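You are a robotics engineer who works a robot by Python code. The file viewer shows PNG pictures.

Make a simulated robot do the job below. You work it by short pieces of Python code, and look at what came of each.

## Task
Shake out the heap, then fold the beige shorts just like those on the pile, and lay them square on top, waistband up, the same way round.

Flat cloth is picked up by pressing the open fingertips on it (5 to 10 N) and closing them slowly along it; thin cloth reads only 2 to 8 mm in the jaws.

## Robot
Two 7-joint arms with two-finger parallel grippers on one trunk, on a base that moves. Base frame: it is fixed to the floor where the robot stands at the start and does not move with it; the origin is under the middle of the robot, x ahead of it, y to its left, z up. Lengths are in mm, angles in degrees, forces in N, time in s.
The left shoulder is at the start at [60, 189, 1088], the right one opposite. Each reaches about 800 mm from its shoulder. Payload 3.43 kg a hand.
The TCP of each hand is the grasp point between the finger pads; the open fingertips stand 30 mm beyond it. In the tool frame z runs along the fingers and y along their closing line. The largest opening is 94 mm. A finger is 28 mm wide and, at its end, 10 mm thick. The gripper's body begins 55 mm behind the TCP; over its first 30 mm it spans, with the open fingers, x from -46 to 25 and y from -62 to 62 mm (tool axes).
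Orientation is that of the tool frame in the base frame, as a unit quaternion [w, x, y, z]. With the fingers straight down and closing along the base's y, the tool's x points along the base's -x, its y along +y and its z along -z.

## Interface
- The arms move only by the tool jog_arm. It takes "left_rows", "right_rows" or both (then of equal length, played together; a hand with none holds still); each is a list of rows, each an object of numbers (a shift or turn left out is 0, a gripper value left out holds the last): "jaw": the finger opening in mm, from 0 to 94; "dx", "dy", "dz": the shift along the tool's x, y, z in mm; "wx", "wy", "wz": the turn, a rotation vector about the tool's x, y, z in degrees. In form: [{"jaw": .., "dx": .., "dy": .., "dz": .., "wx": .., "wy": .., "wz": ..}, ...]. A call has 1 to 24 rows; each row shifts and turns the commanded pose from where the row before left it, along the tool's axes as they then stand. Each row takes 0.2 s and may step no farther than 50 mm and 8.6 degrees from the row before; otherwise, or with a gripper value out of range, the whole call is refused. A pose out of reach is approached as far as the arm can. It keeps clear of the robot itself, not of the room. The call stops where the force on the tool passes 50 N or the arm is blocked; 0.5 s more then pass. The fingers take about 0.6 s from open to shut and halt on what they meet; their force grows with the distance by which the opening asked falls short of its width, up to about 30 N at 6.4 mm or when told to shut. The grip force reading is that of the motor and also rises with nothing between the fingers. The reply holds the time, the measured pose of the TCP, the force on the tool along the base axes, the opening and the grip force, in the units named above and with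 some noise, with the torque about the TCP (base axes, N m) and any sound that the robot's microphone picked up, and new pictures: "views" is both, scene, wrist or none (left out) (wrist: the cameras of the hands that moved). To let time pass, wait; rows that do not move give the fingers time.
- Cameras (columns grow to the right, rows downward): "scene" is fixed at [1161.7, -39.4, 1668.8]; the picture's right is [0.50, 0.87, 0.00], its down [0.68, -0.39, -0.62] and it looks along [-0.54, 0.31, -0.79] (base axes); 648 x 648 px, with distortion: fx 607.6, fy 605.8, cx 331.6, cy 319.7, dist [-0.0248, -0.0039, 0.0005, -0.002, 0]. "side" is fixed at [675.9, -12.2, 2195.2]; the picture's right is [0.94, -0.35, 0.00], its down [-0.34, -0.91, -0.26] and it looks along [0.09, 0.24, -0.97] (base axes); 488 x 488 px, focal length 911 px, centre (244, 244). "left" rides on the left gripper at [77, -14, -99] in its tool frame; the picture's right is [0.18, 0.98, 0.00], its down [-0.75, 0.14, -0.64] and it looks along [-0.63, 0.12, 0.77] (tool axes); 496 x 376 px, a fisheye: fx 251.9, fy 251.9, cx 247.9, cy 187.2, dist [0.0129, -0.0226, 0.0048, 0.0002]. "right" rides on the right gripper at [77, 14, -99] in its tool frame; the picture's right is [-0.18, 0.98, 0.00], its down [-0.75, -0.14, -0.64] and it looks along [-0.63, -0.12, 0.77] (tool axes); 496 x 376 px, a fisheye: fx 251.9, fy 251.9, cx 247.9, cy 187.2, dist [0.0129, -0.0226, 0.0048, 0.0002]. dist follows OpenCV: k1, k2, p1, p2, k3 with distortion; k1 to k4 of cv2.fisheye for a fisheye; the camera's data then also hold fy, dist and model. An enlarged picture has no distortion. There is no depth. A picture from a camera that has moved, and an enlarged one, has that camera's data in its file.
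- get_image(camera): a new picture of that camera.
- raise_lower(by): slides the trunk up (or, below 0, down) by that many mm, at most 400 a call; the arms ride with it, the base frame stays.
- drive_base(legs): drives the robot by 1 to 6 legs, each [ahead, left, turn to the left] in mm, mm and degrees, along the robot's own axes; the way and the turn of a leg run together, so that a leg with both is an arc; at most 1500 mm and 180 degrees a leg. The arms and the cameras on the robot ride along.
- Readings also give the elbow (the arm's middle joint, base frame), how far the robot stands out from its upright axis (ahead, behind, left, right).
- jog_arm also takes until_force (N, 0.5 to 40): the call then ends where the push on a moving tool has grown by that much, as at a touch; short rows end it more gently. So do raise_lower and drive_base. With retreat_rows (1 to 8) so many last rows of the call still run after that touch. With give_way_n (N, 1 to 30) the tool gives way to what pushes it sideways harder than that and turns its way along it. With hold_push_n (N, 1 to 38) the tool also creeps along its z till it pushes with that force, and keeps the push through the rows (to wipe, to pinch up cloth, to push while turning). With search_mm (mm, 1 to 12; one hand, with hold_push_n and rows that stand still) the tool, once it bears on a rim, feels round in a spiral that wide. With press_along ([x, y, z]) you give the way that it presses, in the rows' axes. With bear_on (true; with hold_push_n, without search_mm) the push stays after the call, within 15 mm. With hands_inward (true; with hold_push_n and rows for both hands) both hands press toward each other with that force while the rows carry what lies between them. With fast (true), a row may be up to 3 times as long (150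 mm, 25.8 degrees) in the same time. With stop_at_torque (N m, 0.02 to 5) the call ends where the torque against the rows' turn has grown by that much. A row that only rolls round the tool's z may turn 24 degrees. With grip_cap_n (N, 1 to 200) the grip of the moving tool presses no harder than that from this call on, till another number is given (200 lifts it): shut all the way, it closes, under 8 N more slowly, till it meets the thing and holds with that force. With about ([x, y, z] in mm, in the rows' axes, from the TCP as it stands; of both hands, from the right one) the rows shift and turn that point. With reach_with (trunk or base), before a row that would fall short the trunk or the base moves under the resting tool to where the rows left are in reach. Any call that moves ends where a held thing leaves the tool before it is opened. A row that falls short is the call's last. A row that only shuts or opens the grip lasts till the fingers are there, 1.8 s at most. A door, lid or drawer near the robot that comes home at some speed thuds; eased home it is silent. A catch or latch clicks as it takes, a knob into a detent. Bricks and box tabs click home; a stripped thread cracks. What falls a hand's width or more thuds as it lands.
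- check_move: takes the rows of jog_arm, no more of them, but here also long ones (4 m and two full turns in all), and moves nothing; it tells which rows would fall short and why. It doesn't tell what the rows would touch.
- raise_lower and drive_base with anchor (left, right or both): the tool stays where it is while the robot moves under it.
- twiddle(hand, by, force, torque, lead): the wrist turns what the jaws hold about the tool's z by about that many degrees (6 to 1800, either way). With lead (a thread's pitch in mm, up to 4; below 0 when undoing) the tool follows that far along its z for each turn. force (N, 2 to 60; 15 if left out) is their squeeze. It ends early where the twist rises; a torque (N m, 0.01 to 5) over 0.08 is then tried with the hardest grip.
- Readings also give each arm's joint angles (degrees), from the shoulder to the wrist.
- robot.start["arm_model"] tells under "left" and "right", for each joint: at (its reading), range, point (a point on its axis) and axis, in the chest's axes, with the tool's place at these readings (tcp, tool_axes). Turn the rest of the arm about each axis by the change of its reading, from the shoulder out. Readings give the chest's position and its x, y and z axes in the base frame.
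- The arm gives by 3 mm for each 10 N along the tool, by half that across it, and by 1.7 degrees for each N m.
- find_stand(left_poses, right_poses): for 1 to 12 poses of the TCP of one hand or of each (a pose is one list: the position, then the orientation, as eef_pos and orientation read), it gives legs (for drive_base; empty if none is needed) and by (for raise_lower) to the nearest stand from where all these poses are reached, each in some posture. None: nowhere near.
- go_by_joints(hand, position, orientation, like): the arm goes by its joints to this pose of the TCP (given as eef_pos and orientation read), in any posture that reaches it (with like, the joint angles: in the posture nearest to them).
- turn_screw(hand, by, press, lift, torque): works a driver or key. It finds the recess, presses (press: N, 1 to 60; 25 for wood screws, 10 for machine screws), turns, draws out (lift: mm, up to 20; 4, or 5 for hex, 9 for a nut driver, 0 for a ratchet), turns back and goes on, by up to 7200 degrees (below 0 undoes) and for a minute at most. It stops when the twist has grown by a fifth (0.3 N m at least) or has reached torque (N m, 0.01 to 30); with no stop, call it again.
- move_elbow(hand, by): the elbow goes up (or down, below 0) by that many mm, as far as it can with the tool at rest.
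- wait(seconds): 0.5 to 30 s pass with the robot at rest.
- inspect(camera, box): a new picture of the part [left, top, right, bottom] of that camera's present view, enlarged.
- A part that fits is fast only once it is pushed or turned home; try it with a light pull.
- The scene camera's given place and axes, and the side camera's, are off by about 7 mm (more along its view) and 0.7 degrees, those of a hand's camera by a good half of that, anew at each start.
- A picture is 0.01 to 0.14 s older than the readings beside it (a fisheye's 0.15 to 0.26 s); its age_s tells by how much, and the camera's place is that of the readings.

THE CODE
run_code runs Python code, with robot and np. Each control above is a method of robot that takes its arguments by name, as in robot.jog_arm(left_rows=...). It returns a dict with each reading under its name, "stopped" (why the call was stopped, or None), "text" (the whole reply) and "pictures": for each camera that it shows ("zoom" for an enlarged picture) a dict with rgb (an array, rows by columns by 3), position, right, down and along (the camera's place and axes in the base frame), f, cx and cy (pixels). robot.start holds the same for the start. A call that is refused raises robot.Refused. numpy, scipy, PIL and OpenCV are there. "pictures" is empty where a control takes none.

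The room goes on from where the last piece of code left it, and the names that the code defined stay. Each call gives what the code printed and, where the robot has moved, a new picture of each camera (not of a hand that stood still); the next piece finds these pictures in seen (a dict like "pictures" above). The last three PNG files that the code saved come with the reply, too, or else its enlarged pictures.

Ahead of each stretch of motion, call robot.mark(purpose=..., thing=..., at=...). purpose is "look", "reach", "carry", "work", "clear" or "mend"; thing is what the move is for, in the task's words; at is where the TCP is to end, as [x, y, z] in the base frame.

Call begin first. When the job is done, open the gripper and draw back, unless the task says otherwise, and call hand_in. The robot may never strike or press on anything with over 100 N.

Request:
begin()

```text
The code runs in /workdir/runs/start0.
time: 0.0
left_eef_pos: [327.8, 293.1, 1060.7]
left_orientation: [0.004, -0.002, 1.0, 0.0]
left_ft_force: [0.0, 0.0, 0.0]
left_moment: [0.0, 0.0, 0.0]
left_opening: 93.9
left_gripper_force: 0.1
left_joint angles: [21.4, -4.9, 13.8, 117.1, 0.3, 53.5, -21.3]
left_elbow: [102.0, 205.1, 1397.1]
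right_eef_pos: [351.2, -29.3, 1013.5]
right_orientation: [0.003, 0.002, 1.0, 0.003]
right_ft_force: [0.0, 0.0, 0.0]
right_moment: [0.0, 0.0, 0.0]
right_opening: 93.9
right_gripper_force: 0.0
right_joint angles: [-28.7, 5.9, 16.4, 111.0, 0.1, 46.1, 28.8]
right_elbow: [155.1, -136.9, 1378.9]
trunk travel left (down, up): [-660.0, 330.0]
robot x, y, heading: [2.6, -2.5, -0.1]
stands out: [400.0, 230.0, 360.0, 280.0]
chest position: [0.7, 0.7, 1087.4]
chest axes: [[1.0, 0.0, -0.0008], [0.0, 1.0, -0.0006], [0.0008, 0.0006, 1.0]]
at 0 s; pictures: scene, right, left, side
```

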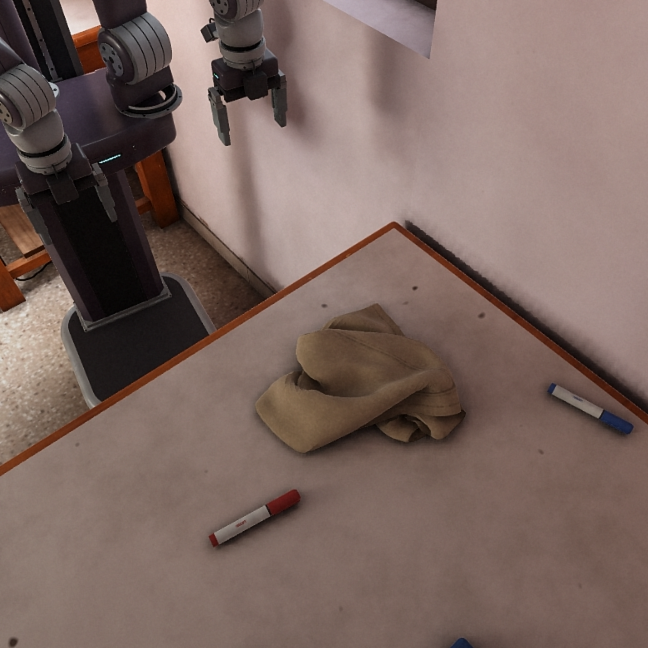

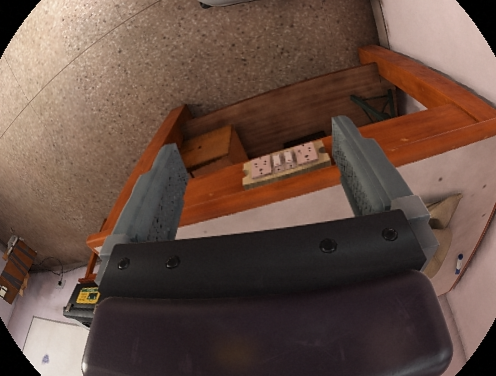

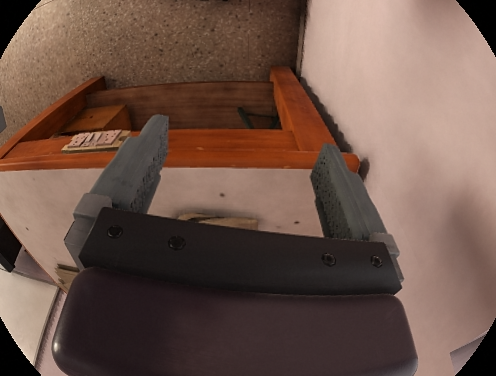

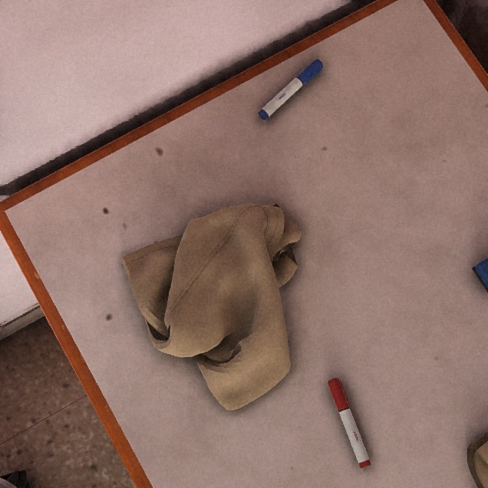

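```python
import numpy as np, cv2, os
from PIL import Image
print(os.getcwd())
s=robot.start
print(s.keys())
for k,v in s['pictures'].items():
    print(k,{a:(b if a!='rgb' else b.shape) for a,b in v.items()})
print(s['arm_model'])
for k,v in s['pictures'].items():
    im=Image.fromarray(v['rgb']); im.resize((im.width*2,im.height*2),Image.LANCZOS).save(f's_{k}.png')
```

```text
/workdir/runs/start0
dict_keys(['stopped', 'text', 'time', 'left_eef_pos', 'left_orientation', 'left_ft_force', 'left_moment', 'left_opening', 'left_gripper_force', 'left_joint angles', 'left_elbow', 'right_eef_pos', 'right_orientation', 'right_ft_force', 'right_moment', 'right_opening', 'right_gripper_force', 'right_joint angles', 'right_elbow', 'trunk travel left (down, up)', 'robot x, y, heading', 'stands out', 'chest position', 'chest axes', 'pictures', 'arm_model'])
scene {'position': array([1161.7,  -39.4, 1668.8]), 'right': array([0.4991, 0.8666, 0.    ]), 'down': array([ 0.6806, -0.392 , -0.6189]), 'along': array([-0.5364,  0.3089, -0.7854]), 'f': 607.6, 'cx': 331.6, 'cy': 319.7, 'fy': 605.8, 'dist': array([-0.0248, -0.0039,  0.0005, -0.002 ,  0.    ]), 'model': 'radial', 'age_s': 0.075, 'rgb': (648, 648, 3)}
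right {'position': array([ 272.8,  -14.9, 1112.2]), 'right': array([0.1862, 0.9825, 0.006 ]), 'down': array([ 0.749 , -0.1459,  0.6463]), 'along': array([ 0.6358, -0.1158, -0.7631]), 'f': 251.9, 'cx': 247.9, 'cy': 187.2, 'fy': 251.9, 'dist': array([ 0.0129, -0.0226,  0.0048,  0.0002]), 'model': 'fisheye', 'age_s': 0.249, 'rgb': (376, 496, 3)}
left {'position': array([ 250. ,  279.5, 1158.7]), 'right': array([-0.1886,  0.982 , -0.0021]), 'down': array([0.7476, 0.1449, 0.6482]), 'along': array([ 0.6368,  0.1206, -0.7615]), 'f': 251.9, 'cx': 247.9, 'cy': 187.2, 'fy': 251.9, 'dist': array([ 0.0129, -0.0226,  0.0048,  0.0002]), 'model': 'fisheye', 'age_s': 0.233, 'rgb': (376, 496, 3)}
side {'position': array([ 675.9,  -12.2, 2195.2]), 'right': array([ 0.9368, -0.3498,  0.    ]), 'down': array([-0.3381, -0.9056, -0.256 ]), 'along': array([ 0.0895,  0.2398, -0.9667]), 'f': 910.6, 'cx': 244.0, 'cy': 244.0, 'age_s': 0.09, 'rgb': (488, 488, 3)}
{'left': {'at': [21.38, -4.88, 13.83, 117.05, 0.25, 53.51, -21.33], 'range': [[-129.0, 129.0], [-18.0, 155.0], [-26.0, 95.0], [2.0, 147.0], [-164.0, 164.0], [-115.0, 55.0], [-172.0, 172.0]], 'point': [[59.2, 188.2, -99.4], [59.2, 188.2, 0.6], [46.4, 183.1, 158.7], [101.2, 204.5, 310.2], [185.4, 237.5, 287.5], [324.1, 291.8, 179.5], [324.8, 291.9, 109.5]], 'axis': [[-0.0008, -0.0006, 1.0], [-0.3646, 0.9312, 0.0003], [-0.3646, 0.9312, 0.0003], [-0.3646, 0.9312, 0.0003], [-0.7538, -0.2953, 0.5871], [-0.367, 0.9302, -0.0033], [-0.01, -0.0004, 0.9999]], 'slides': [False, False, False, False, False, False, False], 'tcp': [326.1, 291.9, -25.5], 'tool_axes': [[-0.9999, -0.0036, -0.01], [-0.0036, 1.0, 0.0004], [0.01, 0.0004, -0.9999]]}, 'right': {'at': [-28.67, 5.87, 16.42, 111.05, 0.06, 46.14, 28.79], 'range': [[-129.0, 129.0], [-18.0, 155.0], [-26.0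, 95.0], [2.0, 147.0], [-164.0, 164.0], [-115.0, 55.0], [-172.0, 172.0]], 'point': [[59.2, -189.4, -99.7], [59.2, -189.5, 0.3], [73.3, -181.8, 158.3], [154.2, -137.6, 292.1], [230.3, -96.0, 258.0], [347.8, -31.7, 131.9], [348.4, -31.3, 61.9]], 'axis': [[0.0008, 0.0006, -1.0], [-0.4797, 0.8774, 0.0002], [-0.4797, 0.8774, 0.0002], [-0.4797, 0.8774, 0.0002], [0.6387, 0.3493, -0.6856], [-0.4791, 0.8778, 0.001], [0.0083, 0.0056, -0.9999]], 'slides': [False, False, False, False, False, False, False], 'tcp': [349.5, -30.6, -73.1], 'tool_axes': [[-1.0, 0.003, -0.0083], [0.0029, 1.0, 0.0056], [0.0083, 0.0056, -0.9999]]}}
at 0 s; pictures: s_right.png, s_left.png, s_side.png
```

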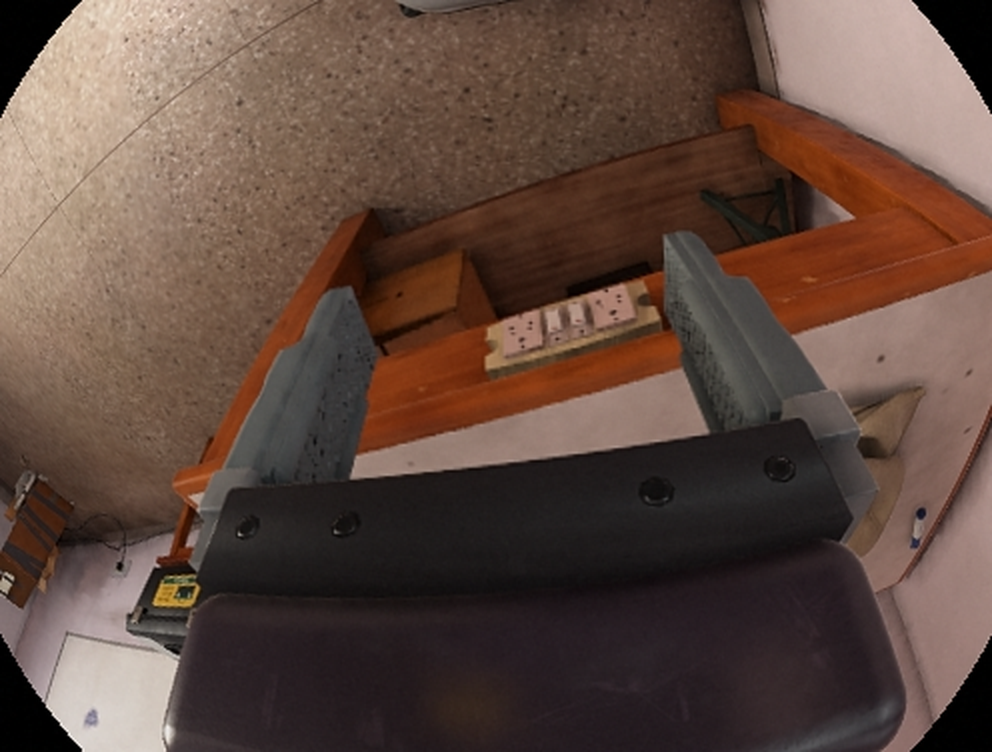

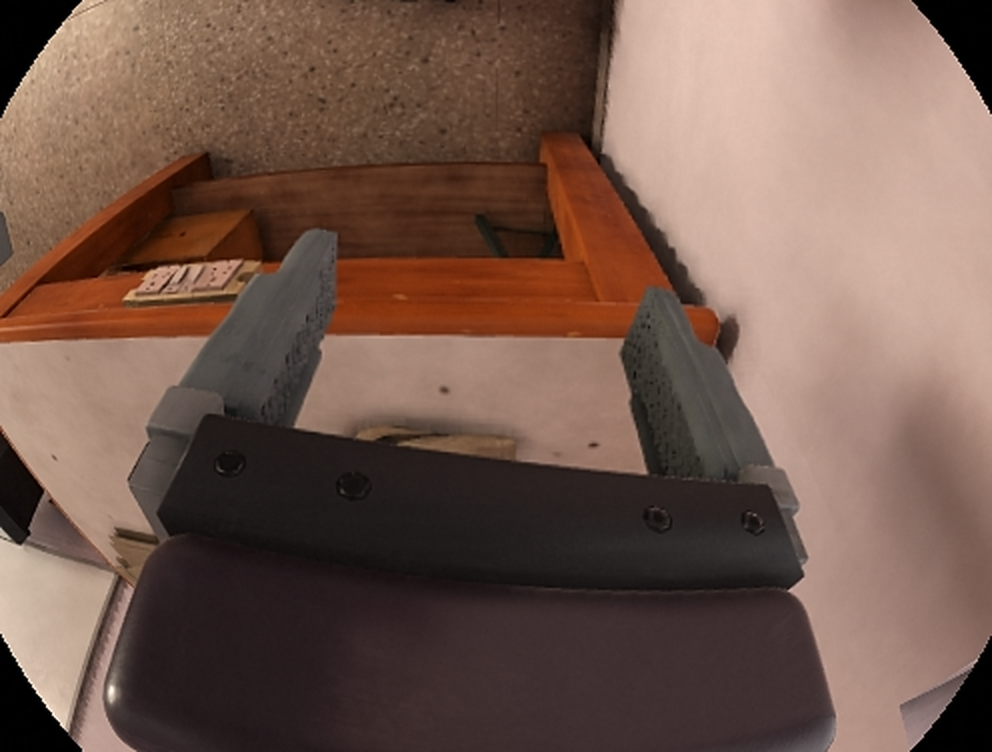

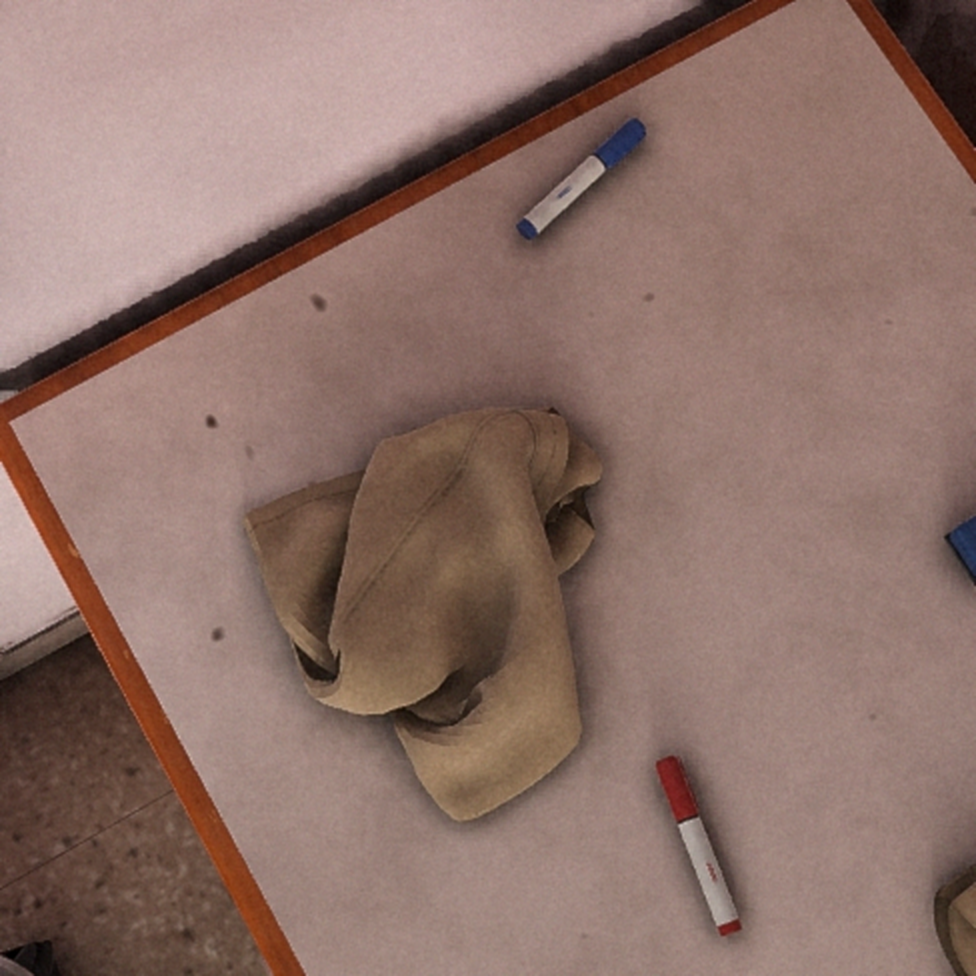

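```python
from scipy.spatial.transform import Rotation as Rot
def ray(c,uv):
    u,v=uv
    f=c['f']; fy=c.get('fy',f)
    K=np.array([[f,0,c['cx']],[0,fy,c['cy']],[0,0,1.]])
    m=c.get('model')
    if m=='radial':
        p=cv2.undistortPoints(np.array([[[u,v]]],float),K,np.array(c['dist']))[0,0]
    elif m=='fisheye':
        xd=(u-c['cx'])/f; yd=(v-c['cy'])/fy
        td=np.hypot(xd,yd); k=c['dist']; t=td
        for i in range(20):
            t-= (t*(1+k[0]*t**2+k[1]*t**4+k[2]*t**6+k[3]*t**8)-td)/(1+3*k[0]*t**2+5*k[1]*t**4+7*k[2]*t**6+9*k[3]*t**8)
        if td<1e-9: return np.array(c['along'])
        d=np.sin(t)*(xd/td*np.array(c['right'])+yd/td*np.array(c['down']))+np.cos(t)*np.array(c['along'])
        return d/np.linalg.norm(d)
    else:
        p=[(u-c['cx'])/f,(v-c['cy'])/fy]
    d=p[0]*np.array(c['right'])+p[1]*np.array(c['down'])+np.array(c['along'])
    return d/np.linalg.norm(d)
def proj(c,P):
    P=np.atleast_2d(np.array(P,float))-np.array(c['position'])
    x=P@np.array(c['right']);y=P@np.array(c['down']);z=P@np.array(c['along'])
    f=c['f']; fy=c.get('fy',f); m=c.get('model')
    if m=='fisheye':
        r=np.hypot(x,y)+1e-12; t=np.arctan2(r,z);k=c['dist']
        td=t*(1+k[0]*t**2+k[1]*t**4+k[2]*t**6+k[3]*t**8)
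        a=td*x/r;b=td*y/r
    else:
        a=x/z;b=y/z
        if m=='radial':
            k1,k2,p1,p2,k3=c['dist'];r2=a*a+b*b
            s=1+k1*r2+k2*r2**2+k3*r2**3
            a,b=a*s+2*p1*a*b+p2*(r2+2*a*a), b*s+p1*(r2+2*b*b)+2*p2*a*b
    return np.stack([f*a+c['cx'],fy*b+c['cy']],-1)
def onz(c,uv,z):
    d=ray(c,uv);o=np.array(c['position']);return o+d*(z-o[2])/d[2]
def tri(*obs):
    A=np.zeros((3,3));b=np.zeros(3)
    for c,uv in obs:
        d=ray(c,uv);M=np.eye(3)-np.outer(d,d);A+=M;b+=M@np.array(c['position'])
    P=np.linalg.solve(A,b)
    e=[np.linalg.norm(np.cross(P-np.array(c['position']),ray(c,uv))) for c,uv in obs]
    return P.round(1),np.round(e,1)
P0=robot.start['pictures'];sc=P0['scene'];sd=P0['side']
for n,a,b in [('spot1',(415,288),(105.3,210.7)),('spot2',(481.5,315.5),(159.3,151)),('spot3',(324,306),(108.6,317.3)),('spot4',(541,452),(324.3,148.5)),('corner',(394,228),(5,211)),('redtip',(213,541),(365,465)),('redcap',(297,496),(334,380)),('blue',(551,389),(262,116)),('bluecap',(630,429),(320,63))]:
    print(n,tri((sc,a),(sd,b)))
```

```text
spot1 (array([618.9, 444. , 857. ]), array([0.2, 0.2]))
spot2 (array([728.4, 506.4, 858.4]), array([0.1, 0.1]))
spot3 (array([571.1, 285.5, 852.4]), array([0.1, 0.1]))
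spot4 (array([972.4, 422.1, 854.9]), array([0.9, 0.9]))
corner (array([475. , 495.1, 861.4]), array([0.4, 0.4]))
redtip (array([849. , -44.8, 846.1]), array([2.1, 2.1]))
redcap (array([851.9,  82.4, 852.6]), array([1.1, 1.1]))
blue (array([899.7, 505.7, 859.9]), array([1.3, 1.3]))
bluecap (array([1015.3,  552.2,  872.6]), array([0.3, 0.3]))
at 0 s; pictures: none, as the robot has not moved
```

```python
def ortho(c,z=850,xr=(400,1300),yr=(-700,700),s=0.75,grid=100,name=None):
    # image: up=+x, left=+y
    xs=np.arange(xr[1],xr[0],-1/s);ys=np.arange(yr[1],yr[0],-1/s)
    X,Y=np.meshgrid(xs,ys,indexing='ij')
    P=np.stack([X.ravel(),Y.ravel(),np.full(X.size,z)],-1)
    uv=proj(c,P).astype(np.float32)
    zz=(P-np.array(c['position']))@np.array(c['along'])
    if c.get('model')!='fisheye': uv[zz<0]=-10
    im=cv2.remap(np.ascontiguousarray(c['rgb']),uv[:,0].reshape(X.shape),uv[:,1].reshape(X.shape),cv2.INTER_CUBIC)
    if grid:
        ov=im.copy()
        for x in range(int(np.ceil(xr[0]/grid)*grid),int(xr[1])+1,grid):
            r=int(round((xr[1]-x)*s));cv2.line(ov,(0,r),(im.shape[1],r),(0,255,255),1)
        for y in range(int(np.ceil(yr[0]/grid)*grid),int(yr[1])+1,grid):
            q=int(round((yr[1]-y)*s));cv2.line(ov,(q,0),(q,im.shape[0]),(0,255,255),1)
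        im=cv2.addWeighted(im,0.75,ov,0.25,0)
        for x in range(int(np.ceil(xr[0]/grid)*grid),int(xr[1])+1,grid):
            r=int(round((xr[1]-x)*s));cv2.putText(im,str(x),(2,r-2),0,0.4,(255,255,0),1)
        for y in range(int(np.ceil(yr[0]/grid)*grid),int(yr[1])+1,grid):
            q=int(round((yr[1]-y)*s));cv2.putText(im,str(y),(q+2,12),0,0.4,(255,255,0),1)
    if name: Image.fromarray(im).save(name)
    return im
ortho(sc,name='o1.png');ortho(sd,name='o2.png')
ortho(P0['left'],name='o3.png');
```

```text
at 0 s; pictures: o1.png, o2.png, o3.png
```

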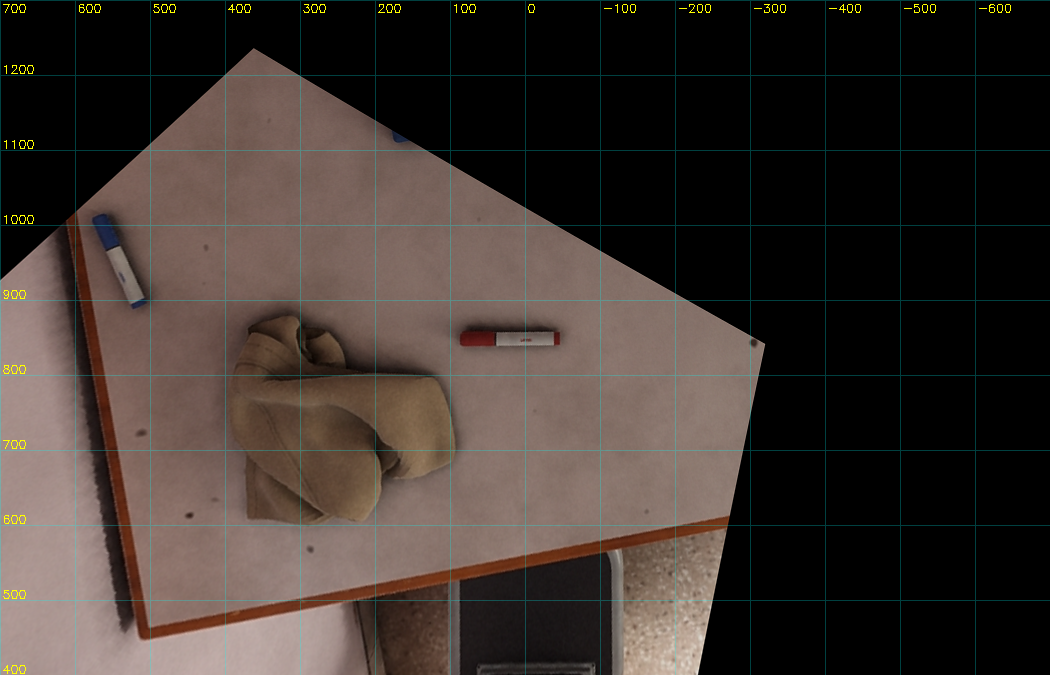

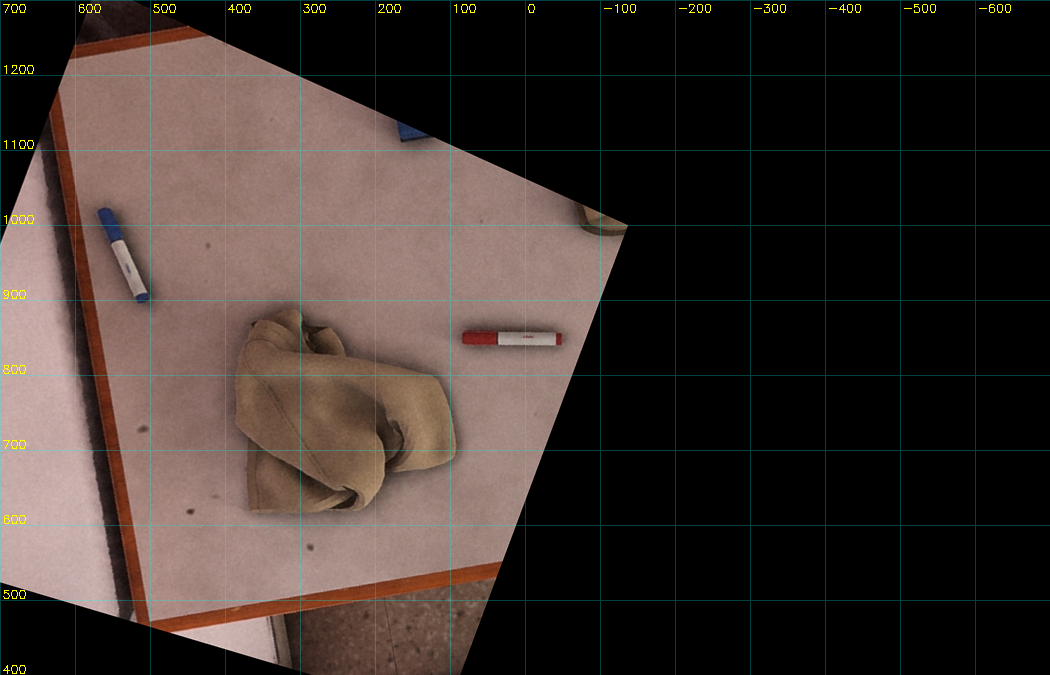

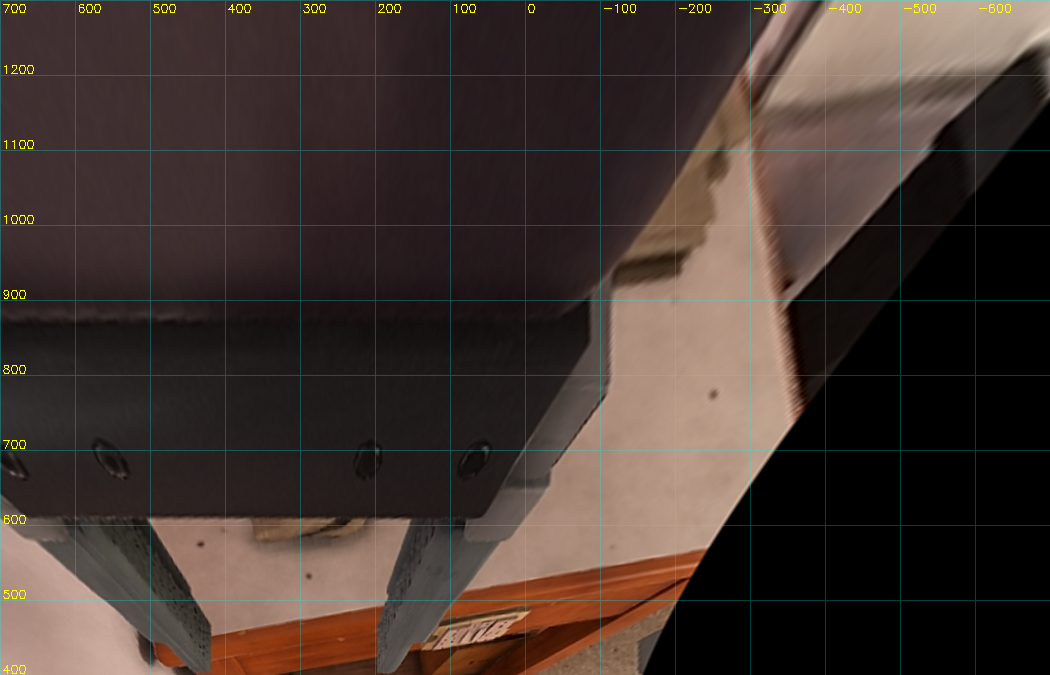

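```python
z1=robot.inspect(camera='side',box=[100,180,340,420])['pictures']['zoom']
z2=robot.inspect(camera='scene',box=[240,270,480,510])['pictures']['zoom']
z3=robot.inspect(camera='left',box=[0,200,130,330])['pictures']['zoom']
print({a:(b if a!='rgb' else b.shape) for a,b in z1.items()})
```

```text
{'position': array([ 675.9,  -12.2, 2195.2]), 'right': array([ 0.9368, -0.3498,  0.    ]), 'down': array([-0.3381, -0.9056, -0.256 ]), 'along': array([ 0.0895,  0.2398, -0.9667]), 'f': 1851.6, 'cx': 292.8, 'cy': 130.1, 'age_s': 0.09, 'rgb': (488, 488, 3)}
at 0 s; pictures: 002_zoom.png, 003_zoom.png, 004_zoom.png
```

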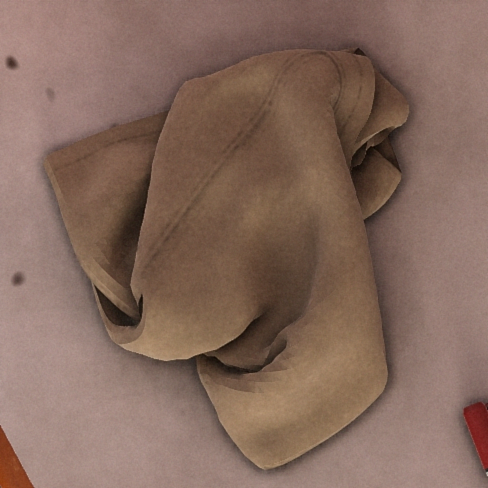

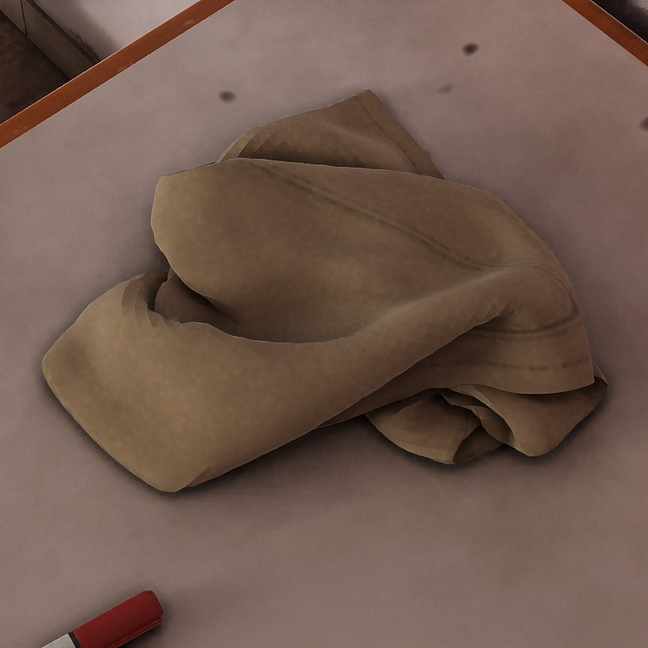

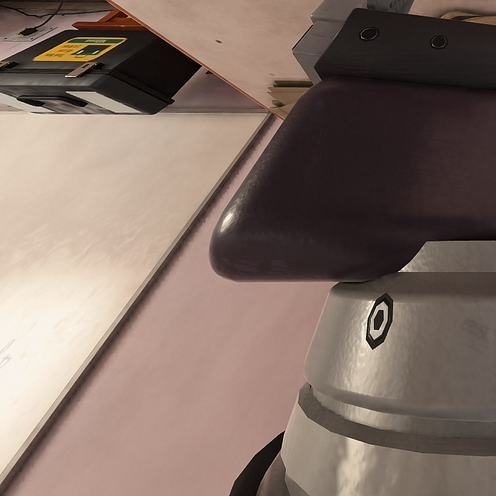

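```python
def zoom(cam,box,name=None,gain=1.6,up=1.5):
    z=robot.inspect(camera=cam,box=[int(b) for b in box])['pictures']['zoom']
    if name:
        a=np.clip(z['rgb'].astype(float)*gain,0,255).astype(np.uint8)
        im=Image.fromarray(a); im.resize((int(im.width*up),int(im.height*up)),Image.LANCZOS).save(name)
    return z
za=zoom('side',[215,185,315,295],'a.png',up=2)
zb=zoom('scene',[365,335,480,450],'b.png')
zc=zoom('side',[115,230,265,380],'c.png',up=2)
```

```text
at 0 s; pictures: a.png, b.png, c.png
```

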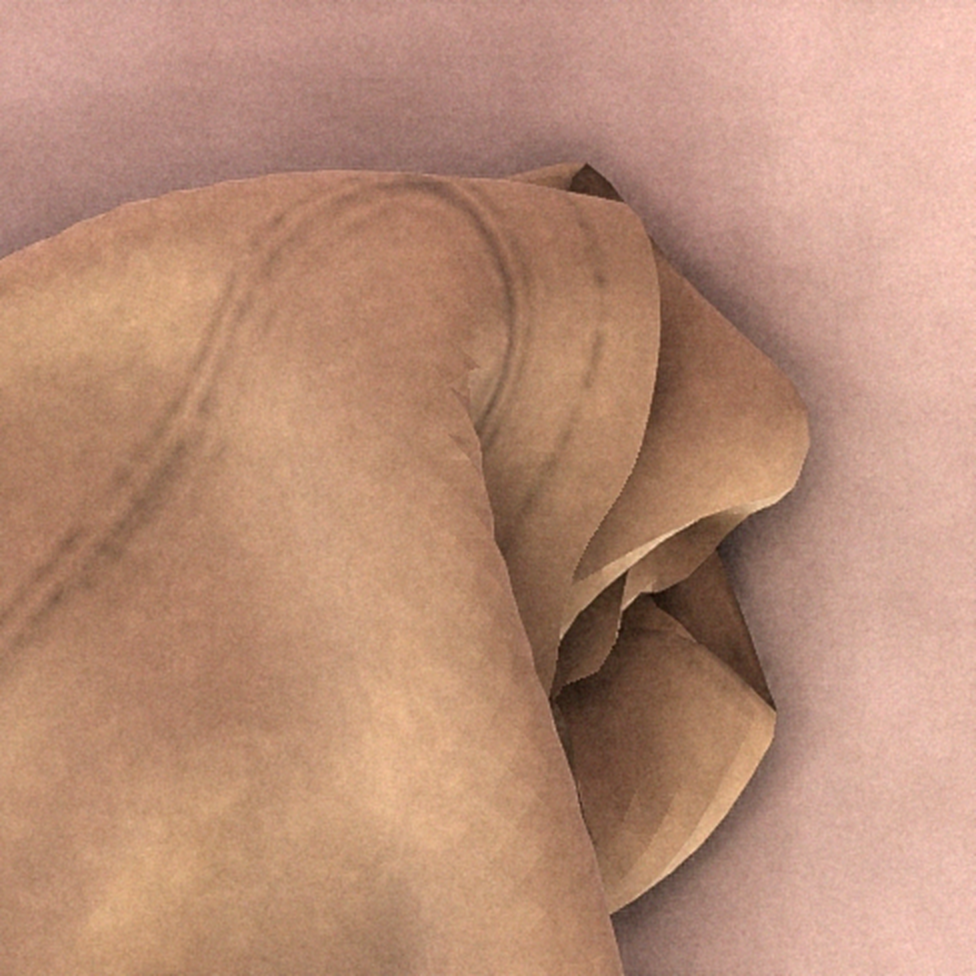

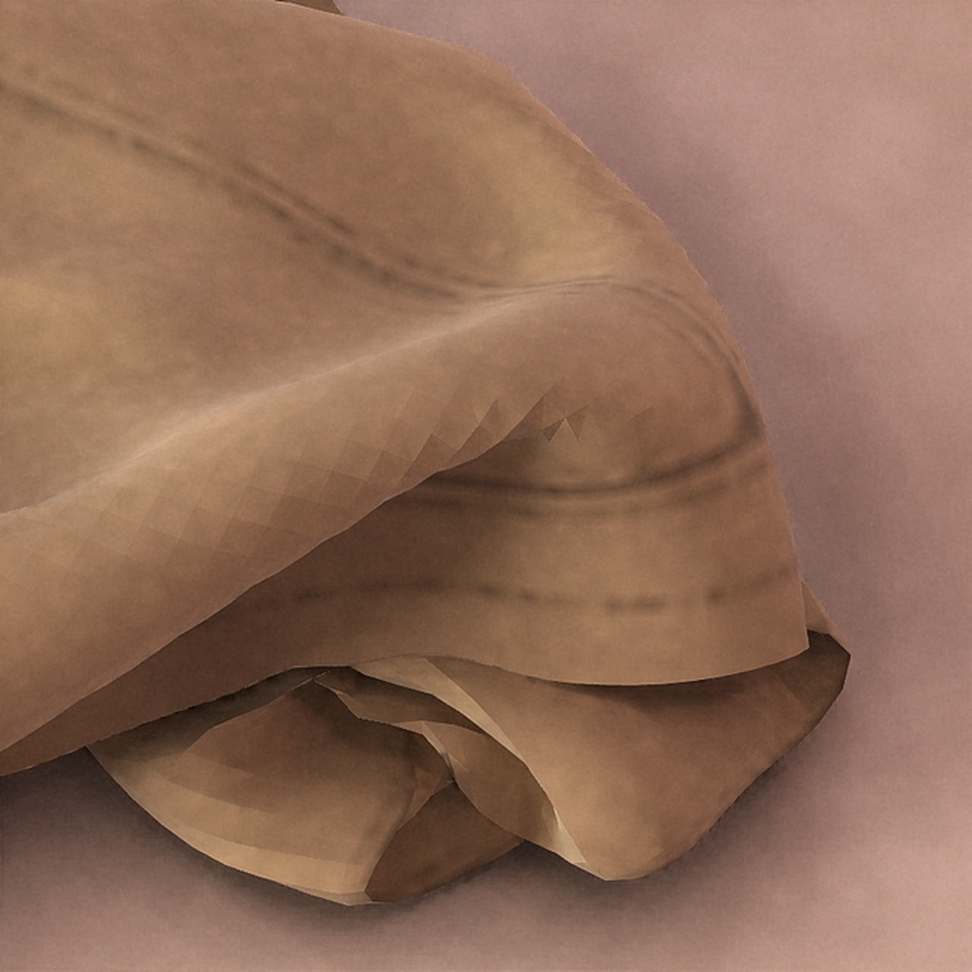

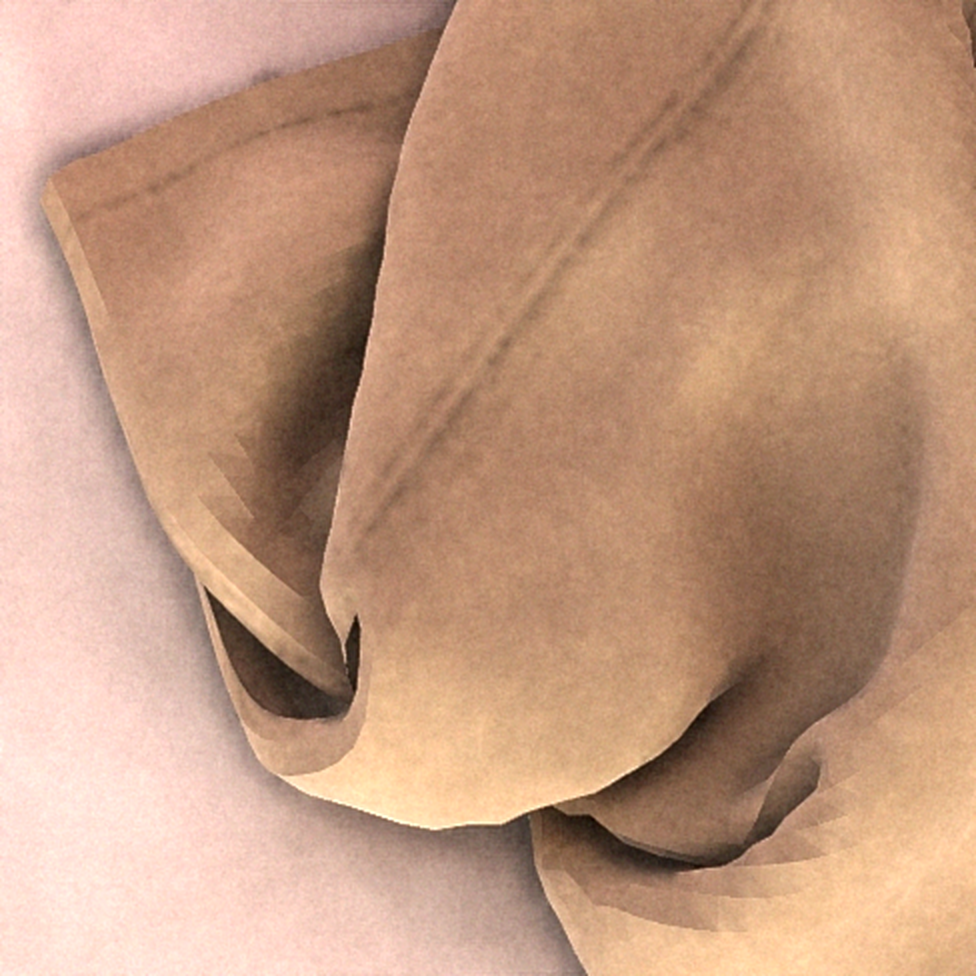

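```python
R0=P0['right'];L0=P0['left']
def bright(a,g=1.5): return np.clip(a.astype(float)*g,0,255).astype(np.uint8)
a=ortho(R0,z=0,xr=(-200,1400),yr=(-1300,800),s=0.5,grid=200);Image.fromarray(bright(a)).save('a.png')
a=ortho(R0,z=825,xr=(300,1400),yr=(-1000,700),s=0.6,grid=100);Image.fromarray(bright(a)).save('b.png')
zc=zoom('scene',[0,40,330,430],'c.png')
for n,a,b in [('spot1',(415,288),(105.3,210.7)),('spot3',(324,306),(108.6,317.3))]:
    pass
print(tri((sc,(415,288)),(sd,(105.3,210.7)),(L0,(296.5,222.3)),(R0,(440.3,179.3))))
print(tri((sc,(324,306)),(sd,(108.6,317.3)),(L0,(222.3,195))))
print(tri((L0,(296.5,222.3)),(R0,(440.3,179.3))))
```

```text
(array([618.6, 438.5, 795.1]), array([44.2, 25. , 20.4, 84.2]))
(array([560.7, 292. , 827.1]), array([6.6, 8.5, 5.1]))
(array([823.5, 555.8, 588.9]), array([18.5, 18.5]))
at 0 s; pictures: a.png, b.png, c.png
```

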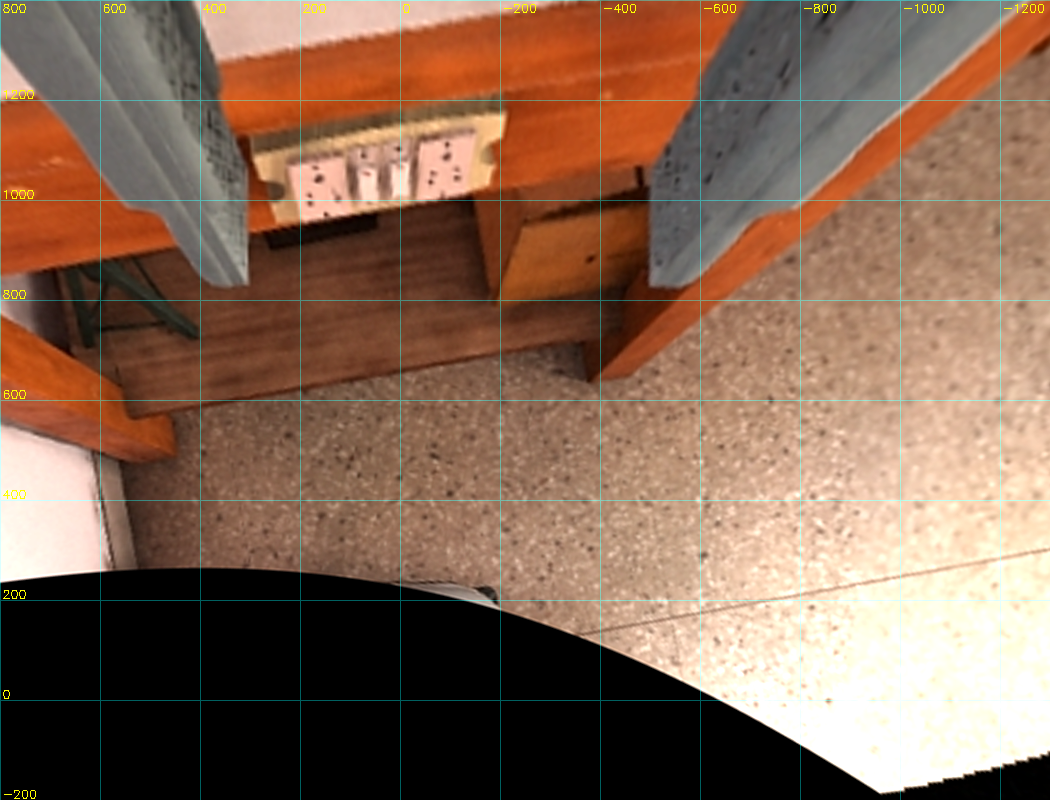

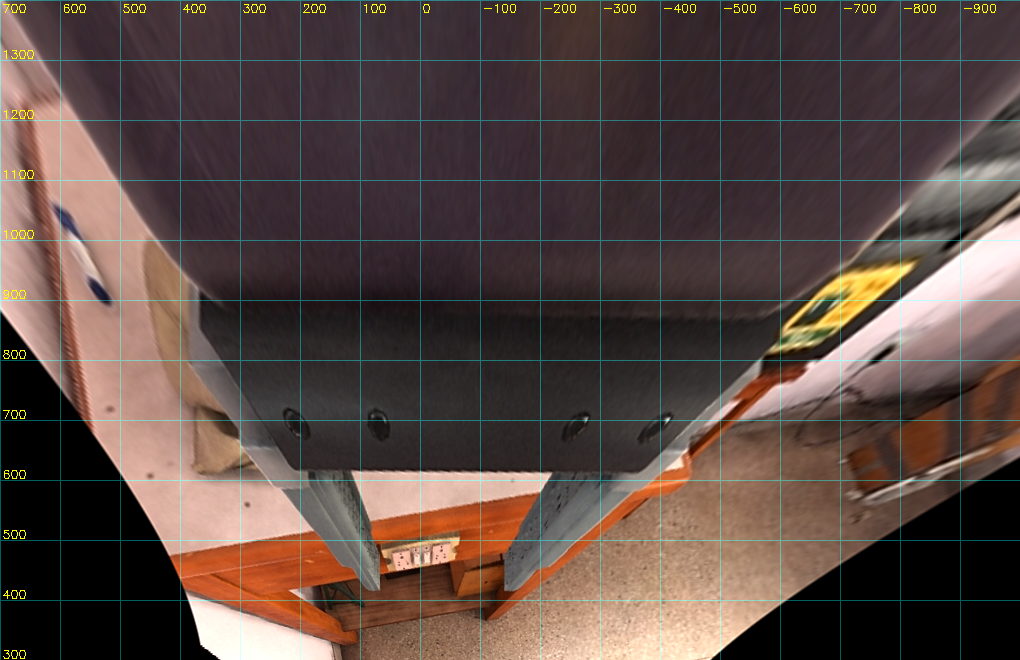

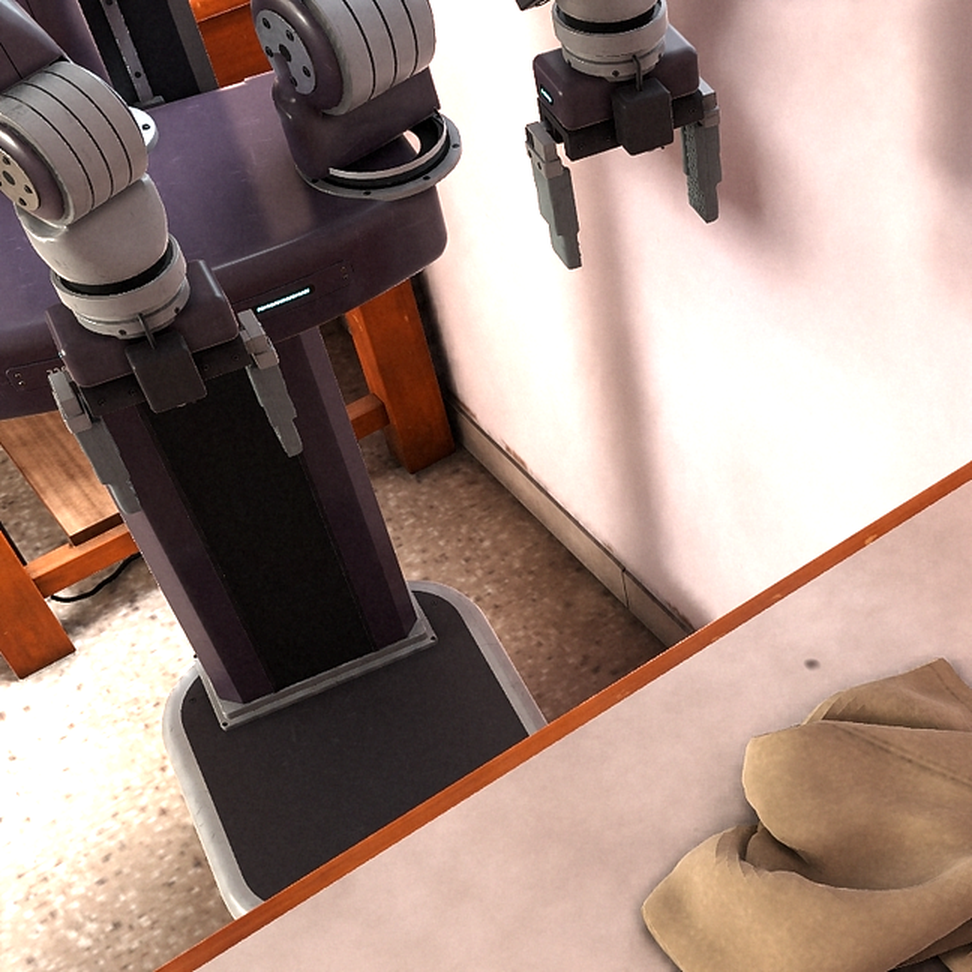

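```python
from scipy.optimize import least_squares
AM=robot.start['arm_model']
def fk(hand,q,pts=False):
    m=AM[hand];R=np.eye(3);t=np.zeros(3);out=[]
    for i in range(7):
        a=np.array(m['axis'][i]);a=a/np.linalg.norm(a);p=np.array(m['point'][i])
        out.append(R@p+t)
        Ri=Rot.from_rotvec(a*np.radians(q[i]-m['at'][i])).as_matrix()
        t=t+R@(p-Ri@p);R=R@Ri
    P=R@np.array(m['tcp'])+t;A=R@np.array(m['tool_axes']).T
    return (P,A,out) if pts else (P,A)
def ik(hand,P,A,q0=None):
    m=AM[hand];lo,hi=np.array(m['range']).T
    q0=np.clip(np.array(m['at'] if q0 is None else q0,float),lo+.1,hi-.1)
    def f(q):
        p,a=fk(hand,q);return np.r_[p-P,Rot.from_matrix(a@A.T).as_rotvec()*300,(q-q0)*0.002]
    r=least_squares(f,q0,bounds=(lo,hi));return r.x,np.linalg.norm(r.fun[:6])
DOWN=np.diag([-1.,1,-1])
def ori(yaw=0,tilt=0,spin=0,roll=0):
    # fingers down; tilt>0: fingertips point ahead (along yaw); spin: about own axis (ccw seen from above); roll>0: tips point to the left
    return Rot.from_euler('z',yaw,degrees=True).as_matrix()@Rot.from_euler('y',-tilt,degrees=True).as_matrix()@Rot.from_euler('x',roll,degrees=True).as_matrix()@Rot.from_euler('z',spin,degrees=True).as_matrix()@DOWN
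print(ori(0,30)[:,2],ori(0,0,0,20)[:,2])
for tilt in (0,15,30,45,60):
  row=[]
  for dz in (-150,-250,-350,-450,0,100,200,300):
    q,e=None,0;x=400
    while x<900:
        q,e=ik('left',np.array([x,189,dz]),ori(0,tilt),q)
        if e>1 and x>450: break
        x+=20
    row.append((dz,x-20))
  print(tilt,row)
```

```text
[ 0.5        0.        -0.8660254] [ 0.          0.34202014 -0.93969262]
0 [(-150, 560), (-250, 600), (-350, 620), (-450, 600), (0, 440), (100, 440), (200, 440), (300, 440)]
15 [(-150, 680), (-250, 700), (-350, 680), (-450, 640), (0, 560), (100, 440), (200, 440), (300, 440)]
30 [(-150, 740), (-250, 740), (-350, 720), (-450, 680), (0, 700), (100, 600), (200, 440), (300, 440)]
45 [(-150, 780), (-250, 780), (-350, 760), (-450, 700), (0, 520), (100, 740), (200, 640), (300, 440)]
60 [(-150, 820), (-250, 800), (-350, 760), (-450, 700), (0, 820), (100, 780), (200, 740), (300, 660)]
at 0 s; pictures: none, as the robot has not moved
```

```python
ZT=825.
c0=onz(sc,(394,221.5),ZT); c1=onz(sc,(0,464),ZT); print(c0,c1)
print(onz(sd,(-4,207),ZT),onz(sd,(135,487),ZT))
TH=9.4
O=np.array([440.,527.,0]);U=np.array([np.cos(np.radians(TH)),np.sin(np.radians(TH)),0]);V=np.array([-U[1],U[0],0])
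def W(u,v,z): return O+u*U+v*V+np.array([0,0,z])
def T(P): P=np.array(P,float)-O; return np.array([P@U,P@V,P[2]])
print(T(c0),T(c1))
goal=W(-232,-410,0);print(goal)
d=goal[:2]-np.array([2.6,-2.5]);h=np.radians((TH+0.1)/2)
leg=np.array([[np.cos(h),np.sin(h)],[-np.sin(h),np.cos(h)]])@d
print(leg)
robot.mark(purpose='reach',thing='heap (beige shorts)',at=W(120,-440,1215).tolist())
r=robot.raise_lower(by=200);print(r['stopped'])
r=robot.drive_base(legs=[[float(leg[0]),float(leg[1]),TH+0.1]]);print(r['text'])
```

```text
[428.01751796 529.45616531 825.        ] [ 576.83754983 -274.98580532  825.        ]
[458.25848526 520.61320254 825.        ] [526.49014502  40.76147779 825.        ]
[-11.42042764   4.38023473 825.        ] [   4.01501397 -813.56599403  825.        ]
[278.07890303  84.6137905    0.        ]
[281.74650826  64.00268424]
None
time: 5.3
left_eef_pos: [552.2, 428.6, 1259.9]
left_orientation: [0.004, -0.083, 0.997, 0.0]
left_ft_force: [0.1, -0.1, 0.2]
left_moment: [0.01, 0.0, -0.01]
left_opening: 93.9
left_gripper_force: 0.1
left_joint angles: [21.4, -4.4, 13.1, 117.4, 0.3, 53.5, -21.3]
left_elbow: [342.9, 305.1, 1597.2]
right_eef_pos: [627.5, 114.1, 1212.9]
right_orientation: [0.003, -0.079, 0.997, 0.002]
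right_ft_force: [0.2, -0.2, 0.3]
right_moment: [0.03, 0.02, 0.01]
right_opening: 93.9
right_gripper_force: 0.1
right_joint angles: [-28.7, 5.7, 16.8, 110.7, 0.1, 46.3, 28.8]
right_elbow: [449.9, -23.9, 1579.0]
trunk travel left (down, up): [-859.0, 131.0]
robot x, y, heading: [276.7, 84.5, 9.3]
stands out: [400.0, 260.0, 360.0, 280.0]
chest position: [276.9, 87.1, 1287.0]
chest axes: [[0.987, 0.161, -0.0017], [-0.161, 0.987, -0.0009], [0.0015, 0.0012, 1.0]]
at 5 s; pictures: scene, right, left, side
```

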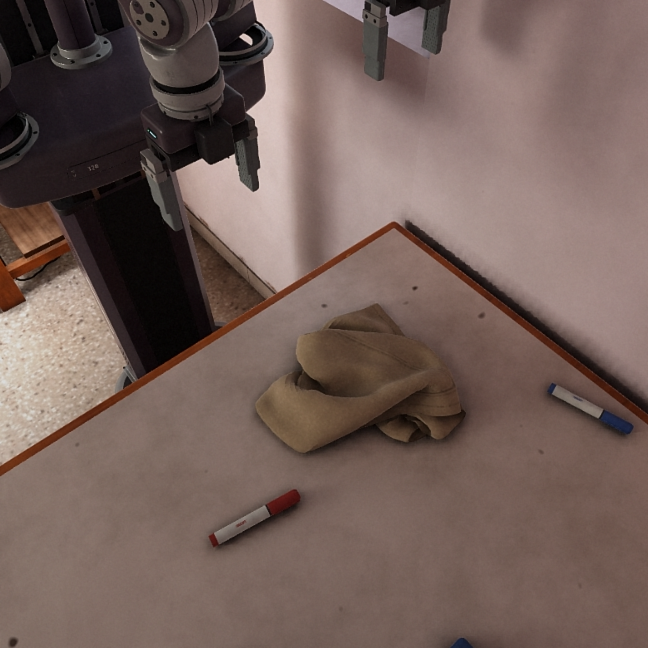

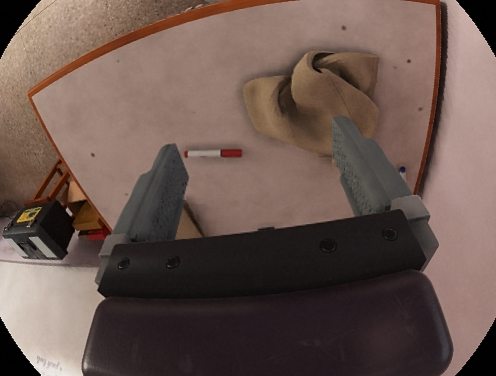

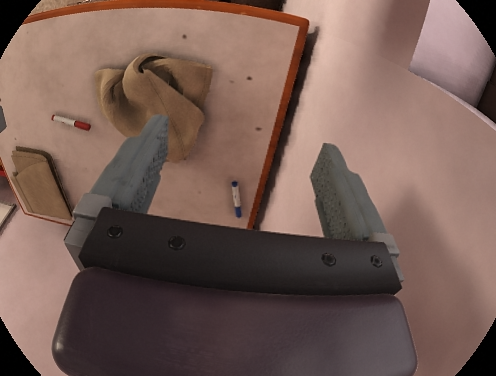

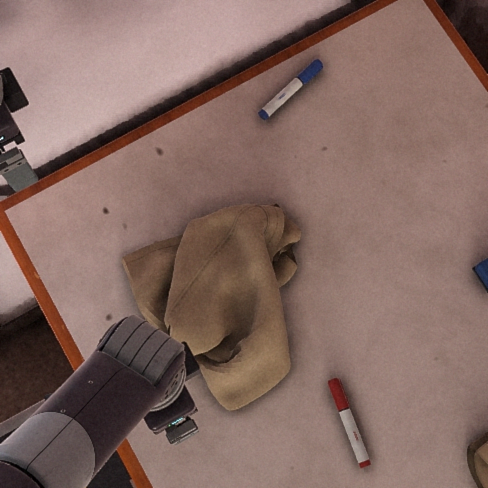

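```python
S1=dict(seen)
def torth(c,z=825,ur=(-50,850),vr=(-1000,50),s=1.0,grid=100,name=None,gain=1.5):
    us=np.arange(ur[1],ur[0],-1/s);vs=np.arange(vr[1],vr[0],-1/s)
    X,Y=np.meshgrid(us,vs,indexing='ij')
    P=O+X.reshape(-1,1)*U+Y.reshape(-1,1)*V+np.array([0,0,z])
    uv=proj(c,P).astype(np.float32)
    im=cv2.remap(np.ascontiguousarray(c['rgb']),uv[:,0].reshape(X.shape),uv[:,1].reshape(X.shape),cv2.INTER_CUBIC)
    im=bright(im,gain)
    if grid:
        ov=im.copy()
        gu=range(int(np.ceil(ur[0]/grid)*grid),int(ur[1])+1,grid);gv=range(int(np.ceil(vr[0]/grid)*grid),int(vr[1])+1,grid)
        for x in gu:
            r=int(round((ur[1]-x)*s));cv2.line(ov,(0,r),(im.shape[1],r),(0,255,255),1)
        for y in gv:
            q=int(round((vr[1]-y)*s));cv2.line(ov,(q,0),(q,im.shape[0]),(0,255,255),1)
        im=cv2.addWeighted(im,0.75,ov,0.25,0)
        for x in gu:
            r=int(round((ur[1]-x)*s));cv2.putText(im,str(x),(2,r-2),0,0.45,(255,255,0),1)
        for y in gv:
            q=int(round((vr[1]-y)*s));cv2.putText(im,str(y),(q+2,12),0,0.45,(255,255,0),1)
    if name: Image.fromarray(im).save(name)
    return im
zp1=zoom('left',[0,135,95,230],'a.png',up=2)
torth(S1['left'],name='b.png')
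torth(zp1,z=850,ur=(300,850),vr=(-1000,-500),s=1.8,grid=50,name='c.png');
```

```text
at 5 s; pictures: a.png, b.png, c.png
```

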